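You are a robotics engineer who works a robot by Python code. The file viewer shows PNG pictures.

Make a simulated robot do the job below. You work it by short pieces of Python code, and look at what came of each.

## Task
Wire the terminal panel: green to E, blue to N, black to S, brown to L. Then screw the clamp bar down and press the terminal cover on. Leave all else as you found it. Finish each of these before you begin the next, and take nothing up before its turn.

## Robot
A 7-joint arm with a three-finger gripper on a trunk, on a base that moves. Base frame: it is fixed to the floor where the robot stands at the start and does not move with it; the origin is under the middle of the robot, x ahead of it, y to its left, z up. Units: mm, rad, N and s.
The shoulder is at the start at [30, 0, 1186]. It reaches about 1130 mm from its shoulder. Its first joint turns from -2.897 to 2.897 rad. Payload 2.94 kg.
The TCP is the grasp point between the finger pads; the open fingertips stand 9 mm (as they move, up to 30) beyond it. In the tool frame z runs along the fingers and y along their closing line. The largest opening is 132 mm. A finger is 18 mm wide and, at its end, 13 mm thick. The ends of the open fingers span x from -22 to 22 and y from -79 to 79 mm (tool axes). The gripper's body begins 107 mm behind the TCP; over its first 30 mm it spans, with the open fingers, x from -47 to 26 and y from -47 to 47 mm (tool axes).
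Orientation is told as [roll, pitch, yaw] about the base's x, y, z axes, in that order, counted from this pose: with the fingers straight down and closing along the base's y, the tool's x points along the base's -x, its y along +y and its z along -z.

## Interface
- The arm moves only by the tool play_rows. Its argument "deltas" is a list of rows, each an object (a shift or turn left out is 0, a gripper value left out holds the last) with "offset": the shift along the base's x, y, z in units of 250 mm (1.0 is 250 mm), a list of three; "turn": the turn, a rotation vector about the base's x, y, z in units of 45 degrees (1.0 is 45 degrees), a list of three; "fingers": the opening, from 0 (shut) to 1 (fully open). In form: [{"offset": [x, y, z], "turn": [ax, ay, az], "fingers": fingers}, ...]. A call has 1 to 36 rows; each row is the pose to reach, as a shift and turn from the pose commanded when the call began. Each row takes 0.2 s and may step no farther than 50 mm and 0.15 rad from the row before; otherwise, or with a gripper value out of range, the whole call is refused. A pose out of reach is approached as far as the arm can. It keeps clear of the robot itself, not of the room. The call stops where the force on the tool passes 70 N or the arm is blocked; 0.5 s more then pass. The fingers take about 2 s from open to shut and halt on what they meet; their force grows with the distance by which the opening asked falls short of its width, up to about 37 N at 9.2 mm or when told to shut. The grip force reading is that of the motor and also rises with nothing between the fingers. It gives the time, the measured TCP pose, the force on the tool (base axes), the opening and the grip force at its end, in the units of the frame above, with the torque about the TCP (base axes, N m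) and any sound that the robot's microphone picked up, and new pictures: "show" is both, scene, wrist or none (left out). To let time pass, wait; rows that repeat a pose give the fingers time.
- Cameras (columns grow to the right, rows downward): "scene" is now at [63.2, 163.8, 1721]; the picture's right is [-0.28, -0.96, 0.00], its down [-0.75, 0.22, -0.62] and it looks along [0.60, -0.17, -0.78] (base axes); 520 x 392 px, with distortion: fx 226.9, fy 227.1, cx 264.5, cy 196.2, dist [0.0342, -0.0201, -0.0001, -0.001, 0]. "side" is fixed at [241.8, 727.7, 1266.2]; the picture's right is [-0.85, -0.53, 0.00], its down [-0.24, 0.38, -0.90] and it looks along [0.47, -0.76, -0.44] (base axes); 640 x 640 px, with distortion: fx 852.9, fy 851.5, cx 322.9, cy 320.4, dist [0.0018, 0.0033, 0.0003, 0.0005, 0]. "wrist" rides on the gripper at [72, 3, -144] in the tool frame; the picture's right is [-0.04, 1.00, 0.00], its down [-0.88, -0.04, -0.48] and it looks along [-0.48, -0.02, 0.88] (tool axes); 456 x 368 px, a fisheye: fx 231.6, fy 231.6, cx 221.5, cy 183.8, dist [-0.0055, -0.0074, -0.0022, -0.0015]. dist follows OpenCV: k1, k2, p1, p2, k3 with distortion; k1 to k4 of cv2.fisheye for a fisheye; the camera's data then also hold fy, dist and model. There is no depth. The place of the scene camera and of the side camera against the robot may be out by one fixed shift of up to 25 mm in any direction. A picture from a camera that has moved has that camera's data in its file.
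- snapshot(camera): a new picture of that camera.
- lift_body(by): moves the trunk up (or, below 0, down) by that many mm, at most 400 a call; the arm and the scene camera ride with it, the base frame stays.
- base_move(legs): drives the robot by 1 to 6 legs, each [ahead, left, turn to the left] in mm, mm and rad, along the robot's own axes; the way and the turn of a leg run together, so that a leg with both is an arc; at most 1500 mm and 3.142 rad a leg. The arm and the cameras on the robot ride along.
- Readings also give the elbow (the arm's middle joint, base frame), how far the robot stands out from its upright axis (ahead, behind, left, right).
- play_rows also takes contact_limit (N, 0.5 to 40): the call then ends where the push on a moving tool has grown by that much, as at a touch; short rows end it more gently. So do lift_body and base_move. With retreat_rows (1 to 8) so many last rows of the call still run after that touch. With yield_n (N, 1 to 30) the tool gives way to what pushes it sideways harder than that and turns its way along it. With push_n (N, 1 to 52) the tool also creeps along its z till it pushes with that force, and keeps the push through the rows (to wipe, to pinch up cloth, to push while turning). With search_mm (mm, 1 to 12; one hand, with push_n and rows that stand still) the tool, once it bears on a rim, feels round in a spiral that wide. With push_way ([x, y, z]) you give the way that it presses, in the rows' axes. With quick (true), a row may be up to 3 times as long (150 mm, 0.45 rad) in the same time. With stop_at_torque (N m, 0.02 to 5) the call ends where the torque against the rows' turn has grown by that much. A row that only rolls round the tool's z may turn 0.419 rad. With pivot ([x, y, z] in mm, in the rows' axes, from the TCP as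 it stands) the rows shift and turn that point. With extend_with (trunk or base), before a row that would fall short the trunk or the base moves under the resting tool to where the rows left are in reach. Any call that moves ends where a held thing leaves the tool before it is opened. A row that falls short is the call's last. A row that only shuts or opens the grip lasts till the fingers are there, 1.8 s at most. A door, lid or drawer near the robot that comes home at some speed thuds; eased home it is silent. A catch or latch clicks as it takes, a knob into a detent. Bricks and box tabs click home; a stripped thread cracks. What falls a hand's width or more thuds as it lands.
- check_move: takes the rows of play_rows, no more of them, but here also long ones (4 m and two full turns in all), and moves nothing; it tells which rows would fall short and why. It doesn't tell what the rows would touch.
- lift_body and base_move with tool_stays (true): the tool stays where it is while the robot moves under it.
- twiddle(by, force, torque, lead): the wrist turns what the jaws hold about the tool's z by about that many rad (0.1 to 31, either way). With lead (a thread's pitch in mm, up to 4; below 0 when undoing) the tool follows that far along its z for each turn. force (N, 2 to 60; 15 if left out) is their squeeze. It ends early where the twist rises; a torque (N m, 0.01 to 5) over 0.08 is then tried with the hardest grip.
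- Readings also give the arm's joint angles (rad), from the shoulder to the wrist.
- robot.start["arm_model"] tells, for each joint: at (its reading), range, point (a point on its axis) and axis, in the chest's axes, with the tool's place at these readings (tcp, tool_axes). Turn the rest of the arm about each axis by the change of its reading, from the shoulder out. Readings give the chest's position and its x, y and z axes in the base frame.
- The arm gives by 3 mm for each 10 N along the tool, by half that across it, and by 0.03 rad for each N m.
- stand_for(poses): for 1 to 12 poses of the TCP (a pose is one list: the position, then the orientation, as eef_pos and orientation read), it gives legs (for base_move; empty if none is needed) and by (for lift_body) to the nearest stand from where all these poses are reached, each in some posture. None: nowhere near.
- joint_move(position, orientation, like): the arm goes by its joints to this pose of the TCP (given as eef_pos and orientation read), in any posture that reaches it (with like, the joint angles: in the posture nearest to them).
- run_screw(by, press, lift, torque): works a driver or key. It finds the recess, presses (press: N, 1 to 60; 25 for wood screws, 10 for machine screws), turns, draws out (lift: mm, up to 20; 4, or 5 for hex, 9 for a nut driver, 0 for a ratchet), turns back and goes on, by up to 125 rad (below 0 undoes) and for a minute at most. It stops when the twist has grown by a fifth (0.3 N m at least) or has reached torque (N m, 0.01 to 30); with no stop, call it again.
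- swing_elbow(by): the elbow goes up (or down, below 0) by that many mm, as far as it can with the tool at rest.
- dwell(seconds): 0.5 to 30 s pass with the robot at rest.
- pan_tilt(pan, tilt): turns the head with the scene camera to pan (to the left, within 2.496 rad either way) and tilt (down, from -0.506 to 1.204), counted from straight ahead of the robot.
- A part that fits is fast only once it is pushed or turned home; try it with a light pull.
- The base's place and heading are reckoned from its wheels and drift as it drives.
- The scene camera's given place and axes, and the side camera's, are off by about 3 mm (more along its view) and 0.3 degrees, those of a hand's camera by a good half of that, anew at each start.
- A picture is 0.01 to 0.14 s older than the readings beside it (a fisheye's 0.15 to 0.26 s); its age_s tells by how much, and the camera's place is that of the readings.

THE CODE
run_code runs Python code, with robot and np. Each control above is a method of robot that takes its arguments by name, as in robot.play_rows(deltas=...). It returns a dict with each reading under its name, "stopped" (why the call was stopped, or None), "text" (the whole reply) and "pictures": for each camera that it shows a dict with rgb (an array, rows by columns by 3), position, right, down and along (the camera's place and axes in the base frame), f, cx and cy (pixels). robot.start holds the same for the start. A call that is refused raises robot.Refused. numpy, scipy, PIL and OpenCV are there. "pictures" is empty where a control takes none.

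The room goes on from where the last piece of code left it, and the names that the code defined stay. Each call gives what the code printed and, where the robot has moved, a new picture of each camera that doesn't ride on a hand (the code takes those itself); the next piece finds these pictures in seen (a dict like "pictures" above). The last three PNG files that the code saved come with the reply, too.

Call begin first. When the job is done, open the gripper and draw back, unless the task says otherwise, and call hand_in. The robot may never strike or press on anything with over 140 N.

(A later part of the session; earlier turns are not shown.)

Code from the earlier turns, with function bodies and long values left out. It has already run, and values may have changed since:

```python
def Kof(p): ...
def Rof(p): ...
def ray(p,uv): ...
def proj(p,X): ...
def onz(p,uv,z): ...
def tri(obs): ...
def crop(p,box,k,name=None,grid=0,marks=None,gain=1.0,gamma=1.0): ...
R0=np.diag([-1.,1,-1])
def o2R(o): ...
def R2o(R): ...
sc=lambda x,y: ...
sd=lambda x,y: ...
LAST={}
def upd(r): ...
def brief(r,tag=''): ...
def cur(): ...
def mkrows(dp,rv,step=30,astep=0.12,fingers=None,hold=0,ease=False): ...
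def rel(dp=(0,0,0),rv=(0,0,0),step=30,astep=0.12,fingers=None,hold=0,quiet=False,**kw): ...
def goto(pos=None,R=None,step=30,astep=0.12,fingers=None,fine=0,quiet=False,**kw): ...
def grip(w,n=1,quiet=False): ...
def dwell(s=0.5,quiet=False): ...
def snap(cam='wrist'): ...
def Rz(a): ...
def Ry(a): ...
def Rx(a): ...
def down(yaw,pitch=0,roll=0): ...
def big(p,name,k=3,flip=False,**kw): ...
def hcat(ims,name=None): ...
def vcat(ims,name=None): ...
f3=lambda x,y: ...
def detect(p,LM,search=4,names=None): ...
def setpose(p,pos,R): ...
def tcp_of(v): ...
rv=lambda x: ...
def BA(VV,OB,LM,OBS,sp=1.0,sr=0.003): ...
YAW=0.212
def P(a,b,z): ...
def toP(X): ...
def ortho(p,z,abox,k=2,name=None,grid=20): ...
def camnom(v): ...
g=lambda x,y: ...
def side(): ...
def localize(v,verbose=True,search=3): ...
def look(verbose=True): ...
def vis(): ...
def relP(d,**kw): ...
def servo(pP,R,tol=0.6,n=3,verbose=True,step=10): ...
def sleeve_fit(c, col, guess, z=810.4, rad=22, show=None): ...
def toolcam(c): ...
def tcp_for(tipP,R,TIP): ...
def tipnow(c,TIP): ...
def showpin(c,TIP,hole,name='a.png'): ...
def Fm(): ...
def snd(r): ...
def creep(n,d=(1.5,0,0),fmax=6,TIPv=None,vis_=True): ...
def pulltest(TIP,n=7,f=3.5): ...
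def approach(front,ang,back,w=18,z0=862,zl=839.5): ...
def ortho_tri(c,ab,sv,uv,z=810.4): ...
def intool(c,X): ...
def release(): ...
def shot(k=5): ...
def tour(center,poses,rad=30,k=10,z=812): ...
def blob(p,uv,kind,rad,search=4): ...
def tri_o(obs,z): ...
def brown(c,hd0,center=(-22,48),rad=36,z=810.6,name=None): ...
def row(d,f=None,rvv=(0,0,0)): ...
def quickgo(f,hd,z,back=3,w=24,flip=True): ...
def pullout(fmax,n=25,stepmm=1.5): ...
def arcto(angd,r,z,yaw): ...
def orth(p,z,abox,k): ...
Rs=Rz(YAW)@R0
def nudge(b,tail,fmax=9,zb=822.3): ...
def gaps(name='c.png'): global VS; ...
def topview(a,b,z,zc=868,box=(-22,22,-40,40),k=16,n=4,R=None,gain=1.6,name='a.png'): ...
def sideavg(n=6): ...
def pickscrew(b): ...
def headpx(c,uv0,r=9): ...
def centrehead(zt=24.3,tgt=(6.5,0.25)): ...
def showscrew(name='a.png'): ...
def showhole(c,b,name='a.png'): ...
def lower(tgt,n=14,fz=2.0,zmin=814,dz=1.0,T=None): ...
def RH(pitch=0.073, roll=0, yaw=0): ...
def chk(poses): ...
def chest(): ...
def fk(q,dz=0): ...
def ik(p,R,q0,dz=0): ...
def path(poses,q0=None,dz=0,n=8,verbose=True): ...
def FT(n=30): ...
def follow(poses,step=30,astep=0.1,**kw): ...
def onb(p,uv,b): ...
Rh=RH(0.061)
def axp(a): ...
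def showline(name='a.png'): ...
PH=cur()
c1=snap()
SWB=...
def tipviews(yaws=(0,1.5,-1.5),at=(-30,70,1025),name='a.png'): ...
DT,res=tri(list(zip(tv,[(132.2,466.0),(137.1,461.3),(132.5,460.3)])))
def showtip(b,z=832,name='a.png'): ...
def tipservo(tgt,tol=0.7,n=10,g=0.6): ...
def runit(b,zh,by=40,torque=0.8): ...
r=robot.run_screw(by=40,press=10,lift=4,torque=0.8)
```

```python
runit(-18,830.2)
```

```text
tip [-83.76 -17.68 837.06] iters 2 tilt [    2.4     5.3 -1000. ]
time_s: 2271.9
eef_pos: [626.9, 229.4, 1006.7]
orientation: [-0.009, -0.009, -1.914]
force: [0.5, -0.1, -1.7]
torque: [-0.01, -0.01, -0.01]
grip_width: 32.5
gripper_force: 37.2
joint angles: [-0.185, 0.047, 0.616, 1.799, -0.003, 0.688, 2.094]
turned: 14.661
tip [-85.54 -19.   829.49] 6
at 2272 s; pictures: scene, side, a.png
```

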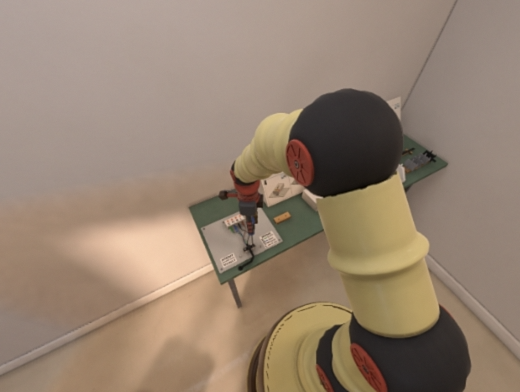

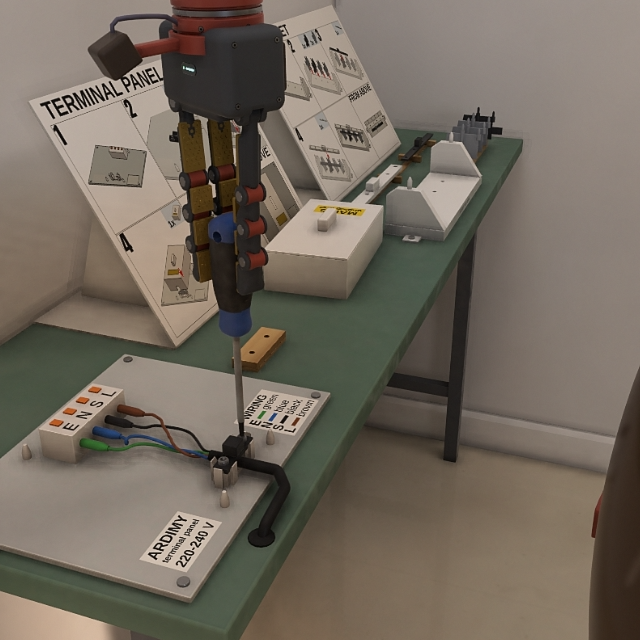

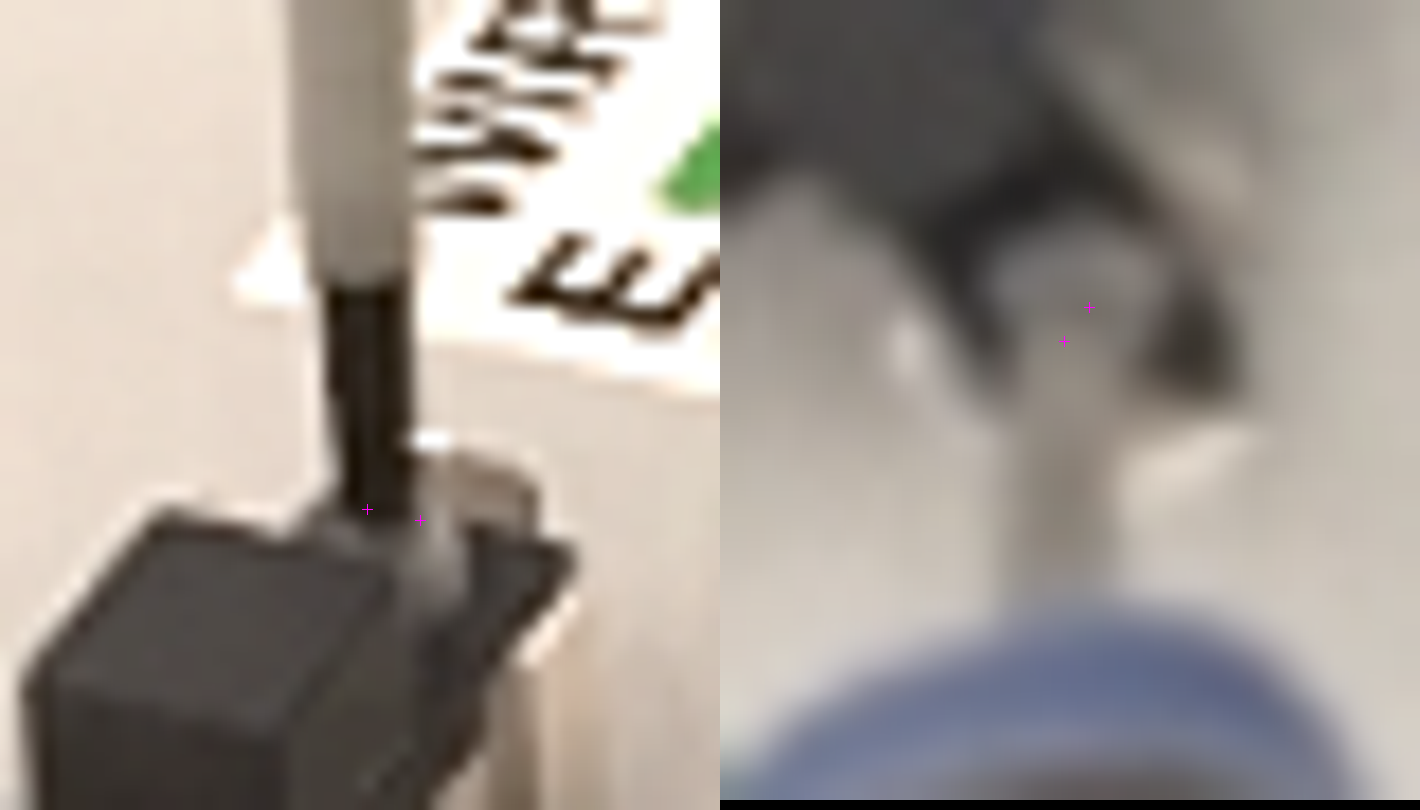

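```python
runit(-18,828.6,by=20,torque=0.5)
```

```text
tip [-83.4  -18.64 834.98] iters 1 tilt [   -7.3    -1.3 -1000. ]
time_s: 2292.0
eef_pos: [626.9, 227.7, 1002.5]
orientation: [-0.007, -0.003, -2.051]
force: [-0.7, -0.1, -1.1]
torque: [-0.02, 0.07, 0.0]
grip_width: 32.5
gripper_force: 37.2
joint angles: [-0.18, 0.047, 0.623, 1.799, 0.007, 0.675, 2.22]
turned: 1.065
stopped: the twist has grown
tip [-83.5  -20.73 824.5 ] 4
at 2292 s; pictures: scene, side, a.png
```

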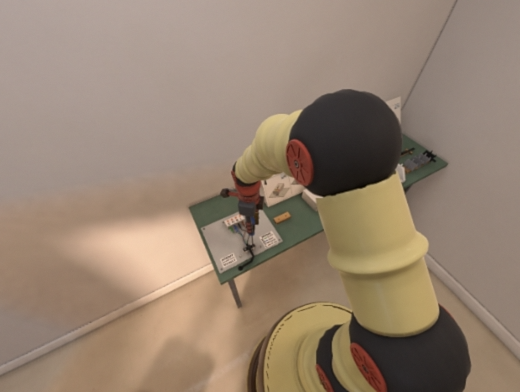

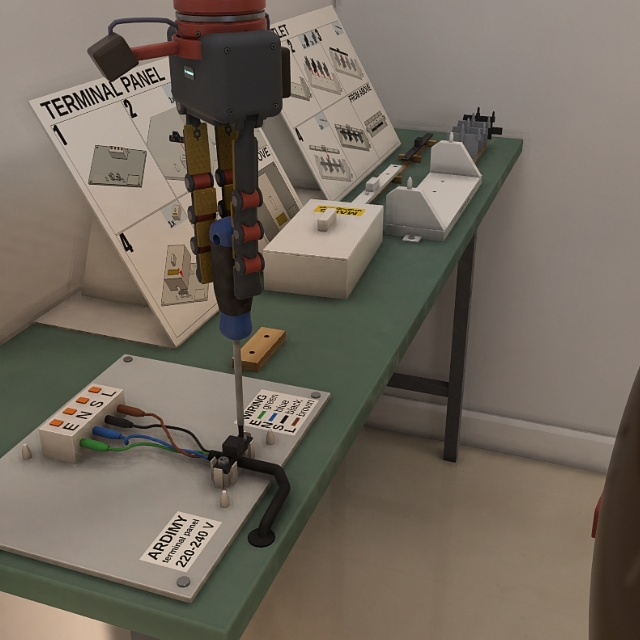

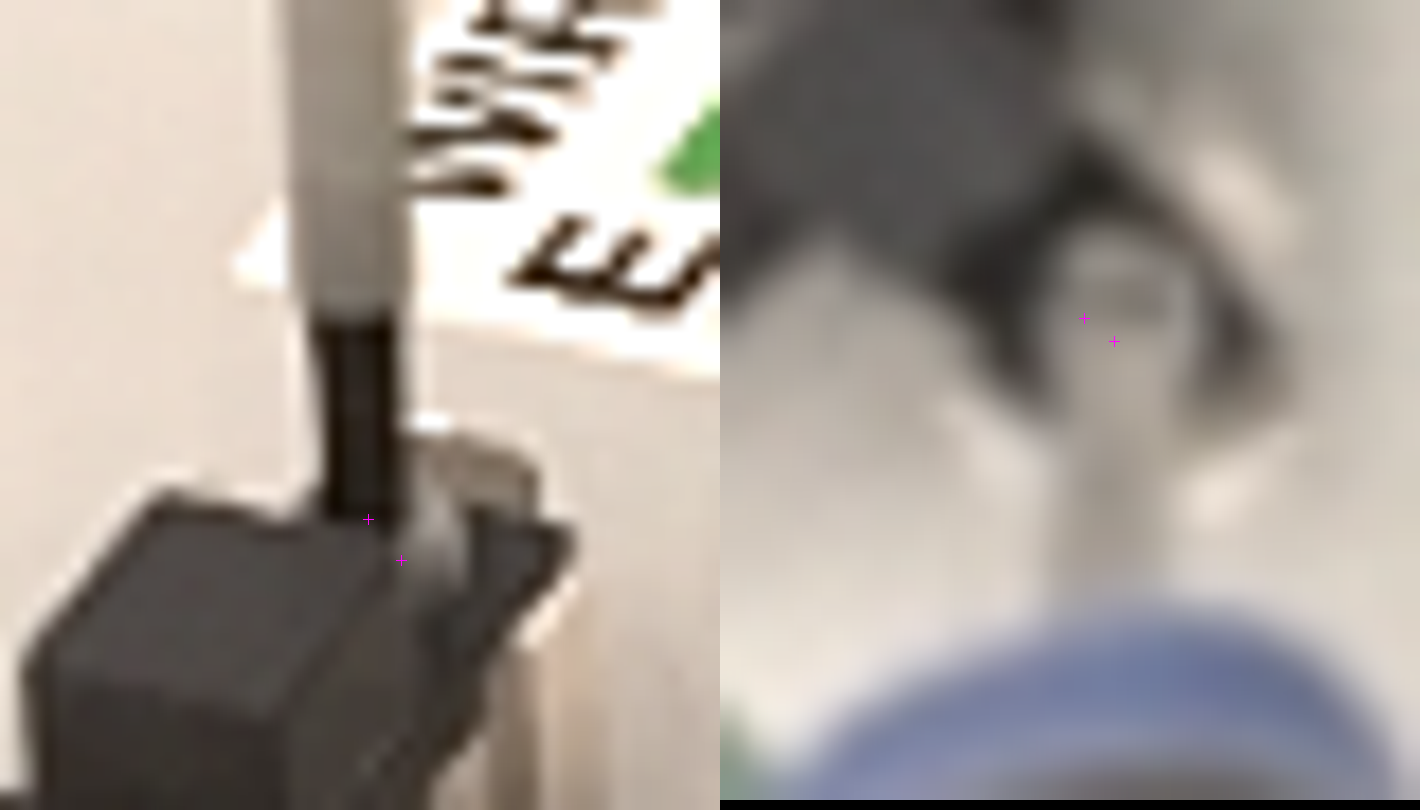

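```python
def twistcheck(tmax=0.4,n=16,press=12):
    for i in range(8):
        F=Fm()
        if F[2]>press-1.5: break
        rel((0,0,-min(1.2,(press-F[2])*0.3)),quiet=True)
    print('press',F)
    for i in range(n):
        p,R=cur(); r=rel((0,0,0),(0,0,-0.025),quiet=True); s_=snd(r); F,T,_=FT(2); p,R=cur()
        print('yaw %.3f z %.1f'%(LAST['orientation'][2],p[2]),'F',F,'Tz %.2f'%T[2],s_)
        if T[2]>tmax or s_: break
    rel((0,0,0),(0,0,0.03),quiet=True); print(FT(2)[1])
twistcheck()
```

```text
press [-2.11  0.34 11.53]
yaw -2.075 z 1002.8 F [-1.73  0.46 11.29] Tz 0.03 []
yaw -2.101 z 1001.3 F [-1.69  0.22 13.11] Tz 0.07 []
yaw -2.127 z 1002.8 F [-1.6  -0.05 11.38] Tz 0.03 []
yaw -2.143 z 1000.8 F [-1.53 -0.09 10.89] Tz 0.26 []
yaw -2.170 z 1002.7 F [-1.23  0.51 10.7 ] Tz 0.29 []
yaw -2.198 z 1002.3 F [-1.78  0.63 11.34] Tz 0.36 []
yaw -2.216 z 1003.5 F [-1.48  0.45 13.04] Tz 0.38 []
yaw -2.245 z 1003.5 F [-1.15  0.65 10.42] Tz 0.34 []
yaw -2.266 z 1001.5 F [-1.04  0.74 10.9 ] Tz 0.41 []
[0.04 0.17 0.04]
at 2312 s; pictures: scene, side
```

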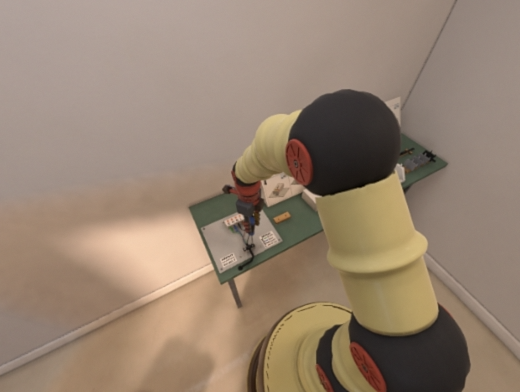

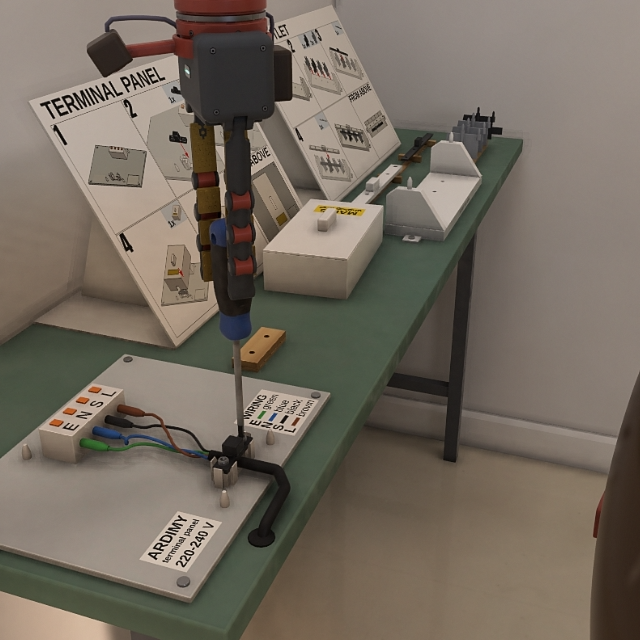

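```python
c2=snap(); hcat([crop(x,(185,110,255,220),6,gain=1.3) for x in (c1,c2)],'b.png')
rel((0,0,12),step=2,quiet=True); print(Fm()); rel((0,0,10),step=4,quiet=True)
goto(P(*tcp_for((-83.2,18,845),Rs,DT)),Rs,quiet=True,step=10,astep=0.14); dwell(.5,True)
tipservo((-83.2,18,834))
r=robot.run_screw(by=3,press=10,lift=4,torque=0.25); upd(r)
print('\n'.join(l for l in r['text'].split('\n') if not l.startswith(('chest','elbow','trunk','robot x','stands','head pan'))))
showtip(18,828.2)
```

```text
[-0.03  0.07 -1.27]
tip [-83.41  17.95 834.4 ] iters 3 tilt [   -4.8     1.1 -1000. ]
time_s: 2343.2
eef_pos: [619.3, 263.2, 1002.6]
orientation: [-0.007, 0.007, -0.609]
force: [-2.3, -0.5, 0.0]
torque: [0.06, 0.27, 0.03]
grip_width: 32.5
gripper_force: 36.6
joint angles: [-0.257, 0.051, 0.623, 1.794, 0.002, 0.679, 0.859]
turned: 0.0
stopped: the twist has grown
tip [-84.24  17.78 824.78] 6
at 2343 s; pictures: scene, side, b.png, a.png
```

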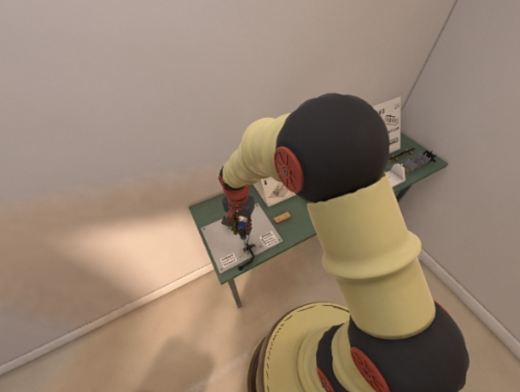

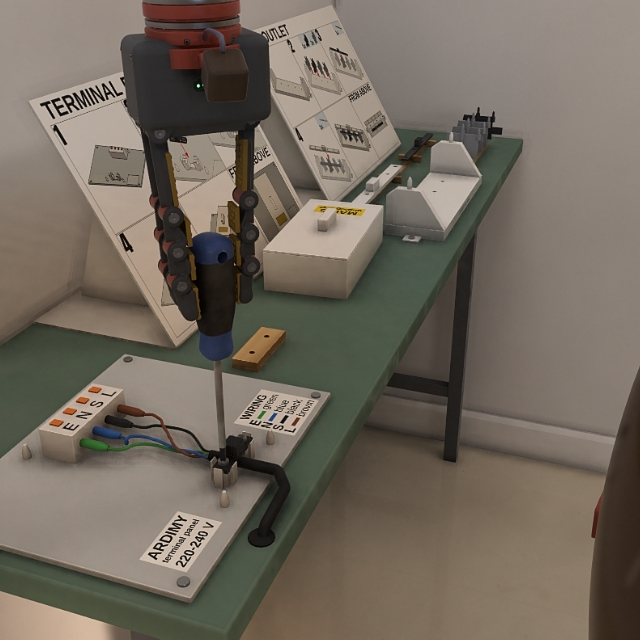

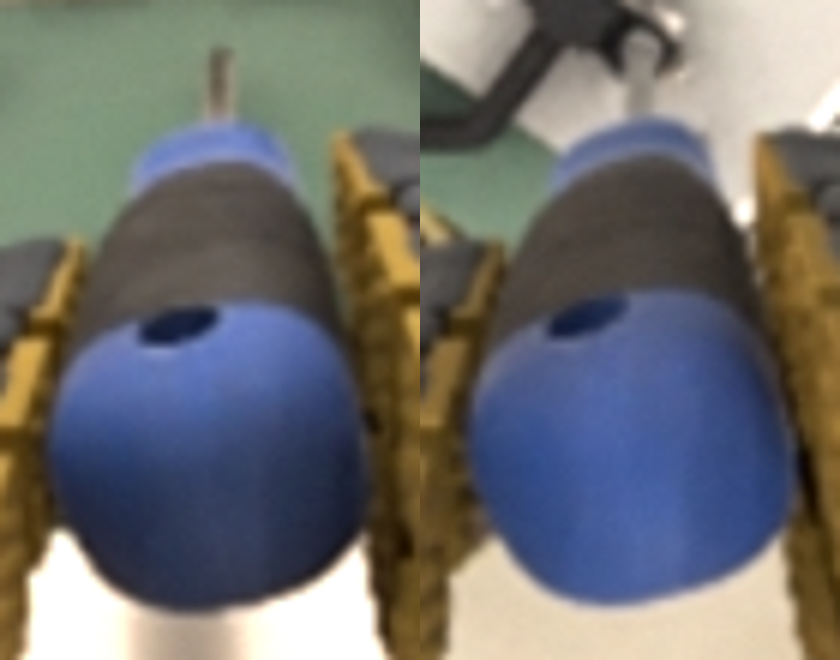

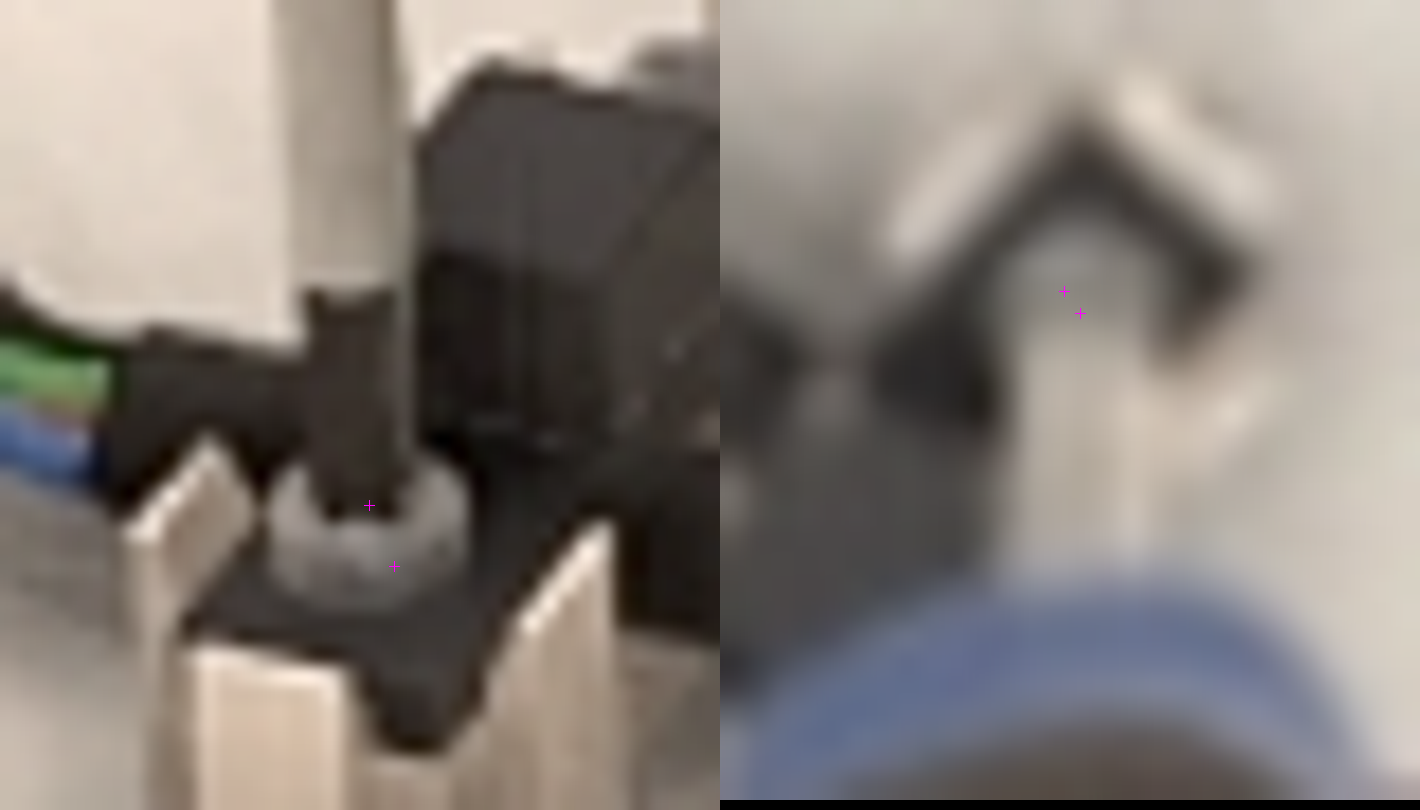

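```python
c3=snap(); twistcheck(); c4=snap(); hcat([crop(x,(185,110,255,220),6,gain=1.3) for x in (c2,c3,c4)],'b.png')
```

```text
press [-2.97 -0.29 13.95]
yaw -0.632 z 1003.0 F [-2.42 -0.14 14.09] Tz 0.08 []
yaw -0.655 z 1002.2 F [-2.99 -0.67 13.45] Tz 0.07 []
yaw -0.665 z 1002.2 F [-2.61 -0.34 13.09] Tz 0.47 []
[-0.1   0.35  0.12]
at 2354 s; pictures: scene, side, b.png
```

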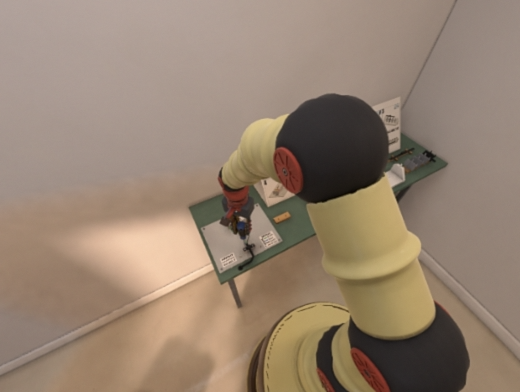

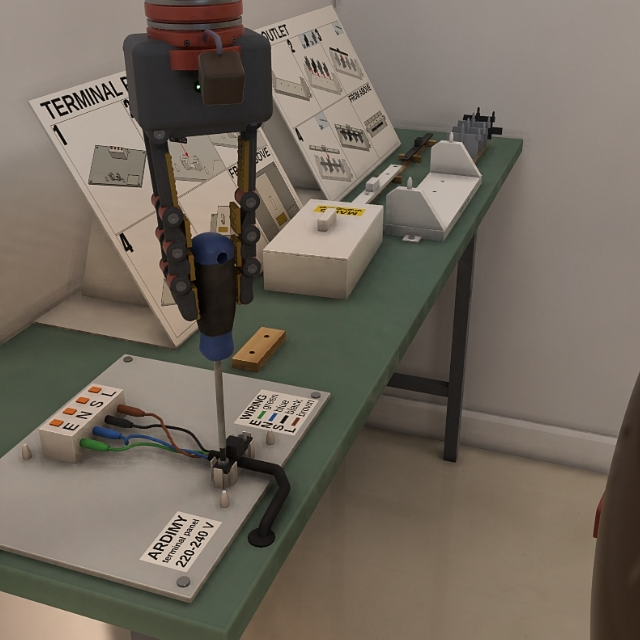

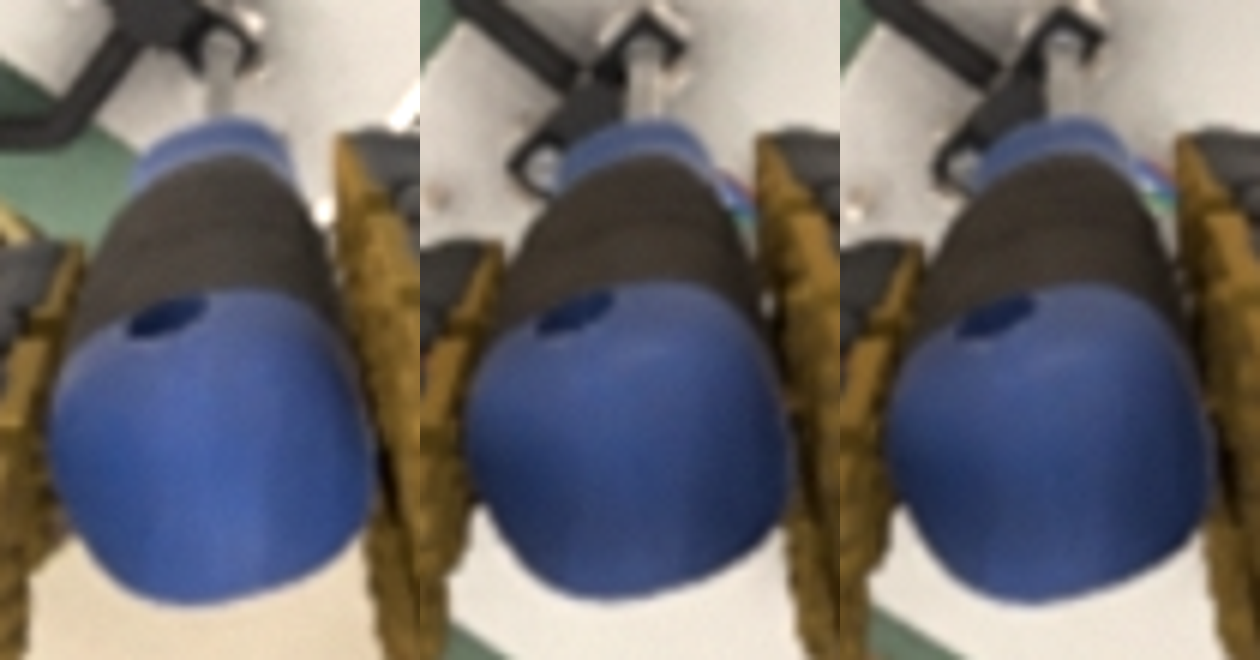

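```python
rel((0,0,14),step=2,quiet=True); print(Fm()); rel((0,0,10),step=4,quiet=True)
goto(P(*tcp_for((-83.2,-18,845),Rs,DT)),Rs,quiet=True,step=10,astep=0.14); dwell(.5,True)
tipservo((-83.2,-18,834))
r=robot.run_screw(by=3,press=10,lift=4,torque=0.25); upd(r)
print('\n'.join(l for l in r['text'].split('\n') if not l.startswith(('chest','elbow','trunk','robot x','stands','head pan'))))
c3=snap()
if r['stopped'] and 'twist' in r['stopped']: twistcheck(tmax=0.47,n=14,press=14)
c4=snap(); hcat([crop(x,(185,110,255,220),6,gain=1.3) for x in (c3,c4)],'b.png'); showtip(-18,828.2)
```

```text
[ 0.18 -0.07 -0.56]
tip [-83.01 -17.52 834.12] iters 6 tilt [   -2.4     0.3 -1000. ]
time_s: 2384.9
eef_pos: [629.8, 228.4, 1002.3]
orientation: [-0.018, 0.0, -0.82]
force: [0.6, -0.3, -0.5]
torque: [0.03, 0.02, 0.0]
grip_width: 32.5
gripper_force: 36.3
joint angles: [-0.188, 0.054, 0.625, 1.787, -0.012, 0.686, 1.014]
turned: 0.07
stopped: the twist has grown
press [-1.8   0.19 16.09]
yaw -0.844 z 1002.1 F [-1.75 -0.68 16.3 ] Tz 0.07 []
yaw -0.866 z 1002.0 F [-1.95 -0.48 15.95] Tz 0.06 []
yaw -0.881 z 1002.4 F [-1.19 -0.74 15.71] Tz 0.30 []
yaw -0.901 z 1002.9 F [-1.61 -0.97 15.93] Tz 0.45 []
yaw -0.927 z 1002.0 F [-1.63 -0.77 18.27] Tz 0.43 []
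yaw -0.956 z 1002.0 F [-1.58 -0.67 17.86] Tz 0.40 []
yaw -0.977 z 1002.7 F [-1.34 -0.43 15.77] Tz 0.40 []
yaw -1.002 z 1002.3 F [-1.72 -0.41 15.66] Tz 0.47 []
[-0.05  0.35  0.01]
tip [-83.4  -18.97 826.04] 6
at 2405 s; pictures: scene, side, b.png, a.png
```

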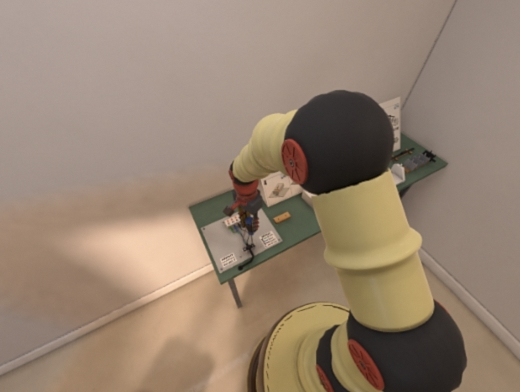

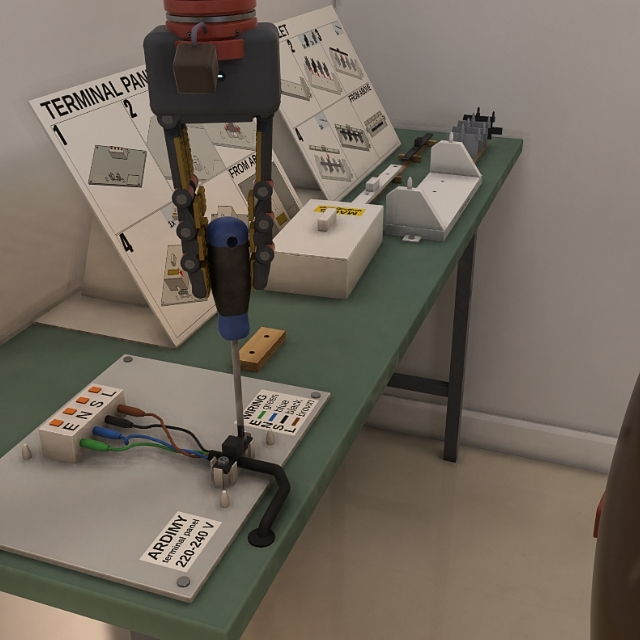

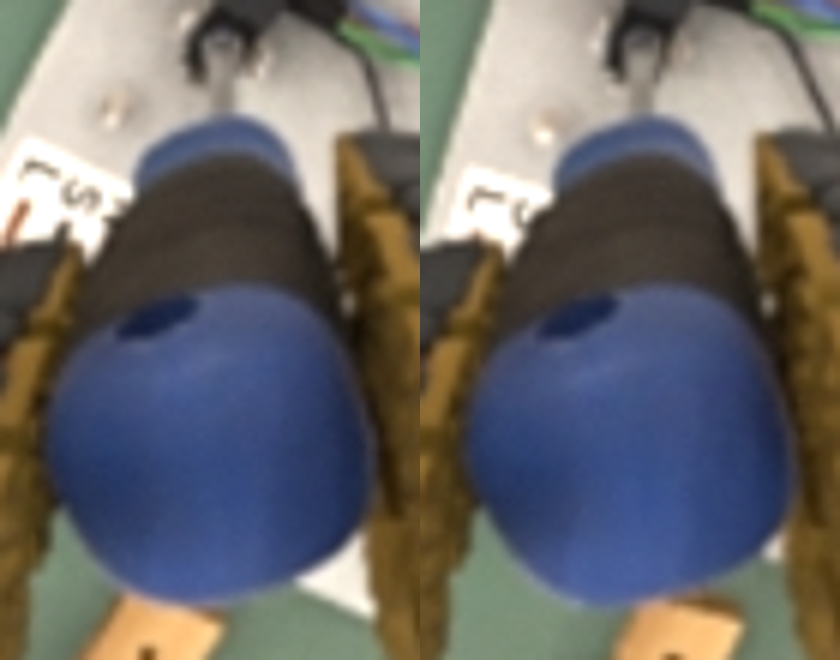

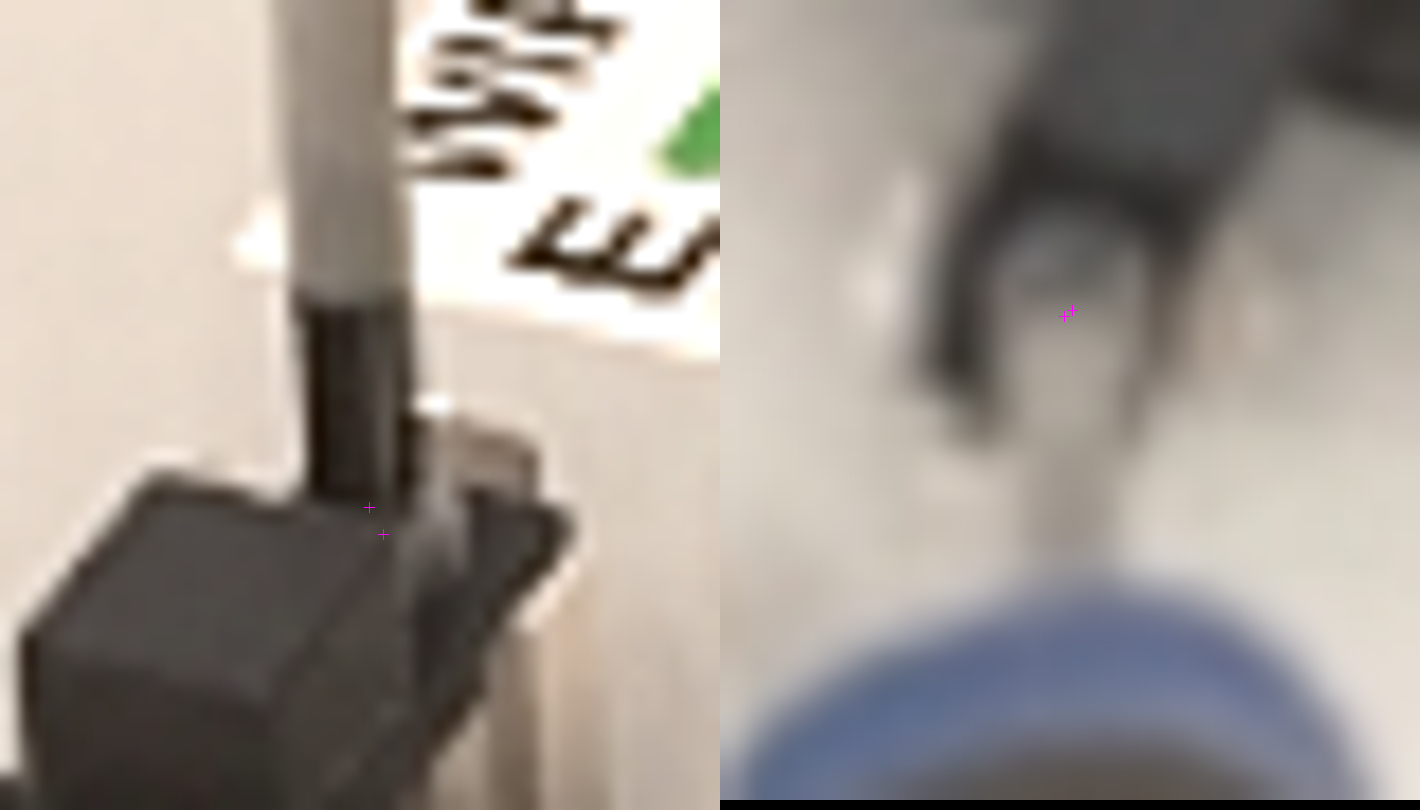

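```python
rel((0,0,14),step=2,quiet=True); print(Fm()); rel((0,0,45),step=10,quiet=True)
goto(P(-200,-310,1060),Rz(YAW-0.7)@R0,quiet=True,step=25); dwell(.5,True)
sv=sideavg(); u=proj(sv,P(-83,0,823)); crop(sv,(u[0]-30,u[1]-25,u[0]+30,u[1]+30),16,'c.png',gain=1.6,gamma=.8,marks=proj(sv,[P(-83.2,b,z) for z in (824.4,828.1) for b in (18.1,-17.9)]))
SWF=SWB[::-1][1:]+[(P(-260,-310,1060),Rh)]
r=chk(SWF)
if 'every row' in r['text']:
    follow(SWF,astep=0.08)
    goto(PH[0]+[0,0,25],Rh,quiet=True,step=20,fine=1); dwell(.6,True); print(toP(cur()[0]),LAST['joint angles'],Fm())
    c,sv=showline()
```

```text
[-0.15  0.2  -0.93]
every row is in reach
[-259.3  -310.43 1060.8 ] [1.258, 0.218, 0.836, 2.082, 1.663, 1.511, -0.002] None
[-188.48 -310.23  839.4 ] [1.038, 0.78, 0.991, 1.583, 1.89, 1.578, -0.206] [-0.15  0.   -0.27]
at 2429 s; pictures: scene, side, c.png, a.png
```

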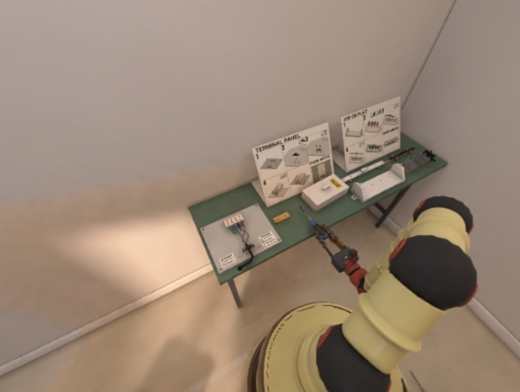

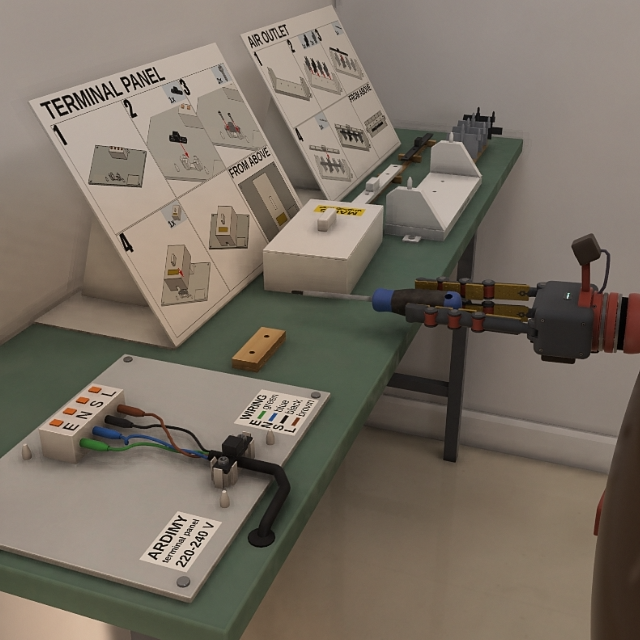

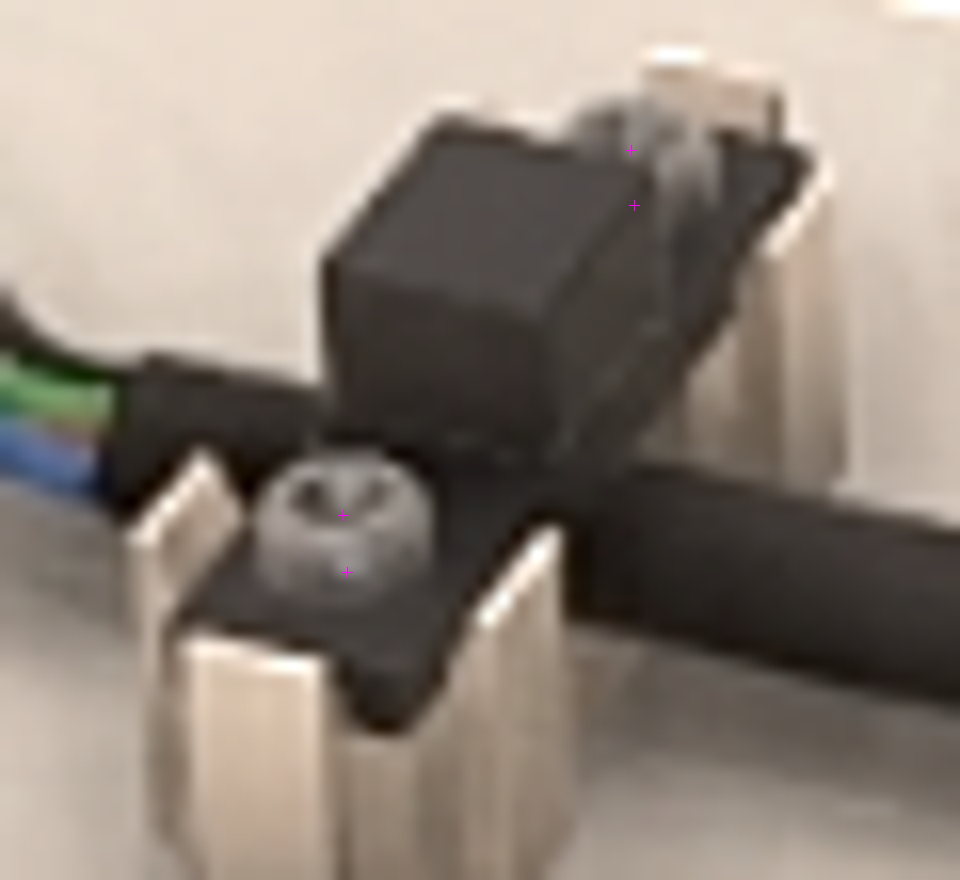

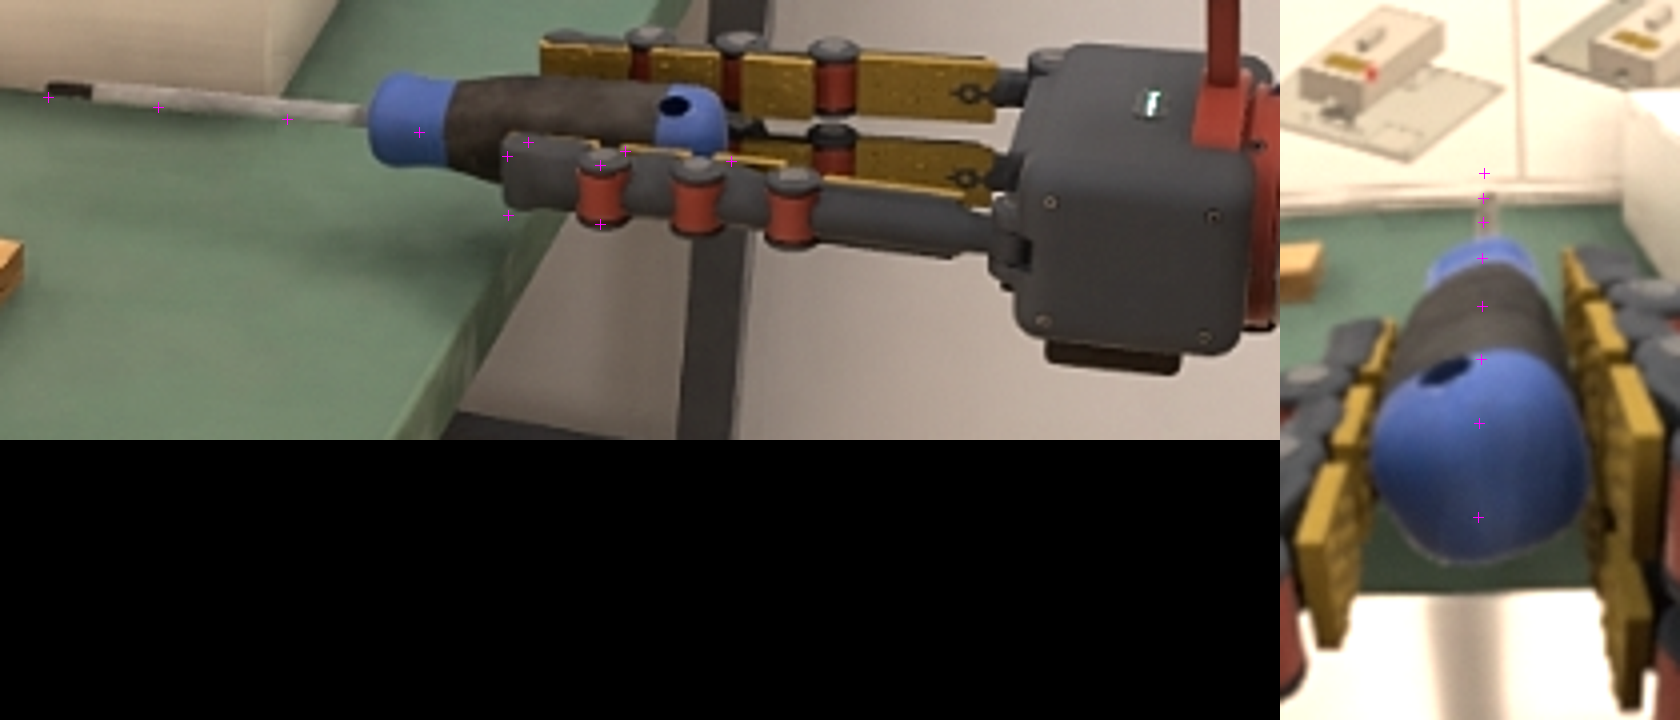

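```python
Rh2=RH(0.061,0.15)
goto(P(-188,-310.4,822),Rh2,quiet=True,step=4,fine=1); print(Fm(),toP(cur()[0]))
for i in range(12):
    p=toP(cur()[0]); relP((0.5*(-187.8-p[0]),0,-0.9),quiet=True); F=Fm(); print(toP(cur()[0]),F,LAST['torque'])
    if F[2]>0.2: break
c,sv=showline()
```

```text
[ 0.02 -0.31 -1.39] [-189.91 -308.8   822.6 ]
[-188.6  -309.39  820.7 ] [-0.   -0.14 -1.11] [-0.01, 0.05, 0.02]
[-187.03 -306.86  820.4 ] [ 0.04 -0.29 -1.  ] [-0.02, 0.06, -0.03]
[-186.99 -308.1   819.4 ] [-0.15 -0.03 -0.86] [0.0, 0.07, 0.01]
[-187.29 -308.54  819.  ] [ 0.1   0.08 -1.18] [-0.01, 0.04, 0.01]
[-190.32 -308.81  817.7 ] [ 0.15 -0.04 -0.57] [-0.01, 0.05, 0.02]
[-187.3  -307.62  816.4 ] [-0.13 -0.39 -0.78] [0.02, 0.03, 0.03]
[-188.03 -310.53  816.8 ] [-0.05 -0.08 -0.74] [-0.01, 0.05, 0.0]
[-187.53 -310.13  816.6 ] [ 0.06  0.04 -0.85] [0.02, 0.06, -0.02]
[-186.38 -307.61  814.3 ] [ 0.09  0.18 -0.71] [0.0, 0.06, -0.01]
[-187.91 -308.1   813.1 ] [-0.56 -0.49  1.37] [0.03, -0.07, -0.01]
at 2442 s; pictures: scene, side, a.png
```

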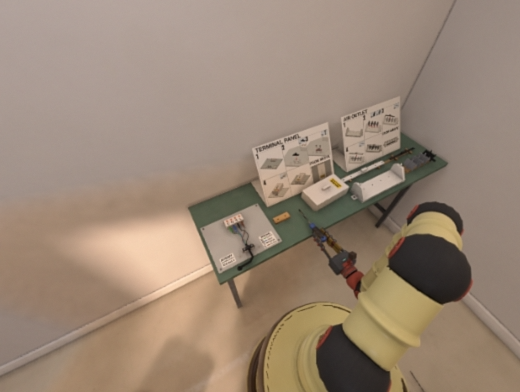

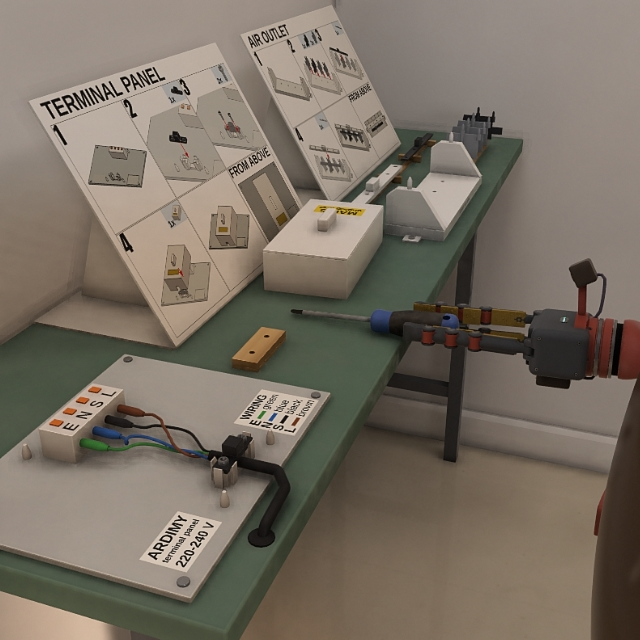

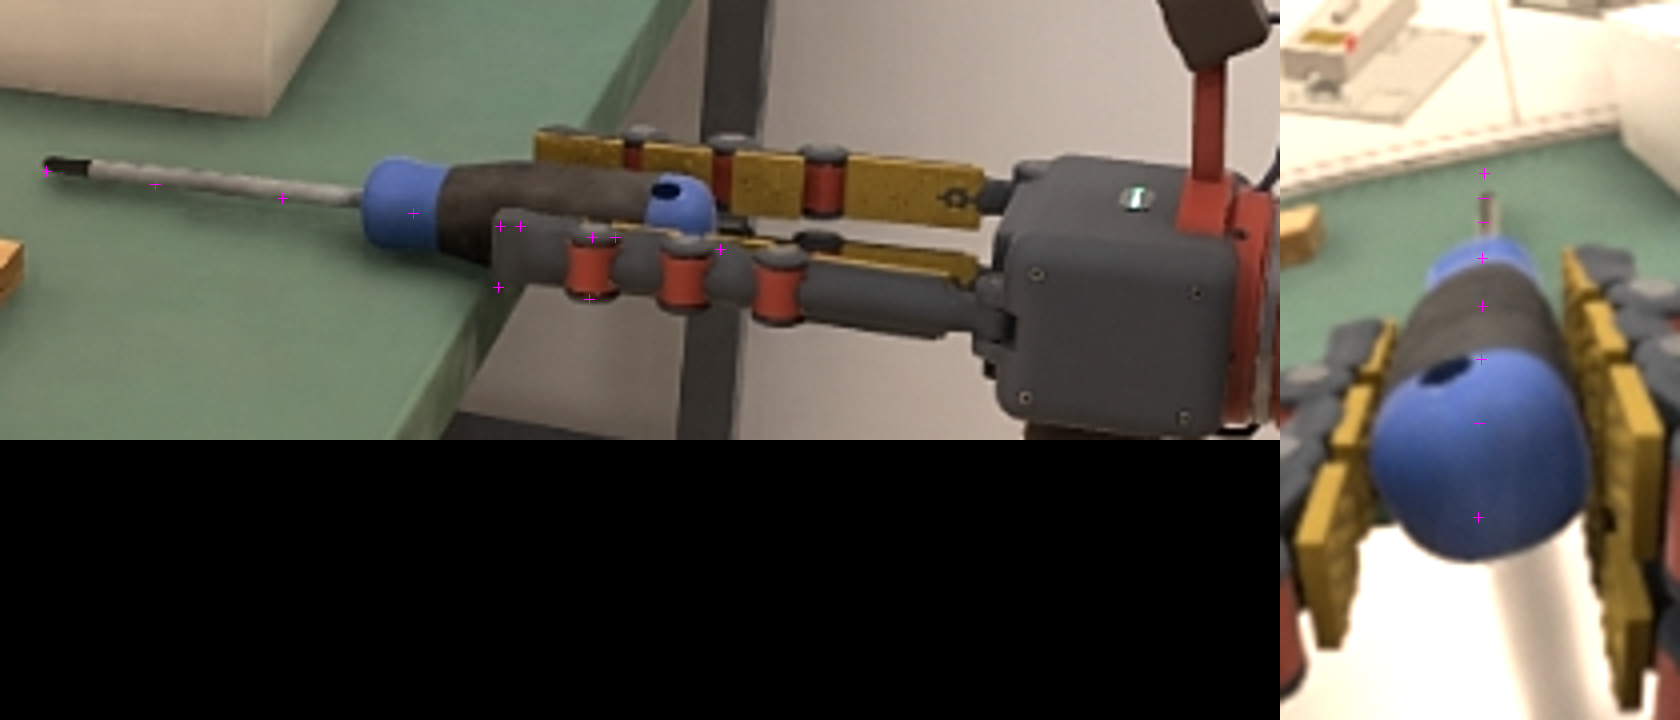

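```python
grip(36.5,1); dwell(1,True); s1=side(); grip(52,1); dwell(1.5,True); s2=side(); print(Fm())
bx=(280,285,500,365)
vcat([crop(s1,bx,5,gain=1.5),crop(s2,bx,5,gain=1.5)],'a.png'); c=snap(); crop(c,(150,90,300,240),5,'b.png',gain=1.3)
```

```text
t 2442.9 pos [587.1, -78.1, 815.0] ori [-1.214, 1.407, 2.131] F [-0.5, -0.9, 0.3] T [0.03, -0.03, -0.02] w 36.1 gf 0.2 stop None ['mean force: [-0.25, -0.39, 0.6]', "joints allow a turn about the tool's z of: [3.142, -3.142]"]
 t 2444.7 pos [586.6, -77.5, 814.3] ori [-1.212, 1.406, 2.132] F [-0.1, -0.1, 0.6] T [-0.01, -0.02, -0.01] w 51.7 gf 0.5 stop None ['mean force: [-0.06, -0.12, -0.03]', "joints allow a turn about the tool's z of: [3.142, -3.142]"]
[-0.15 -0.31  0.13]
at 2447 s; pictures: scene, side, a.png, b.png
```

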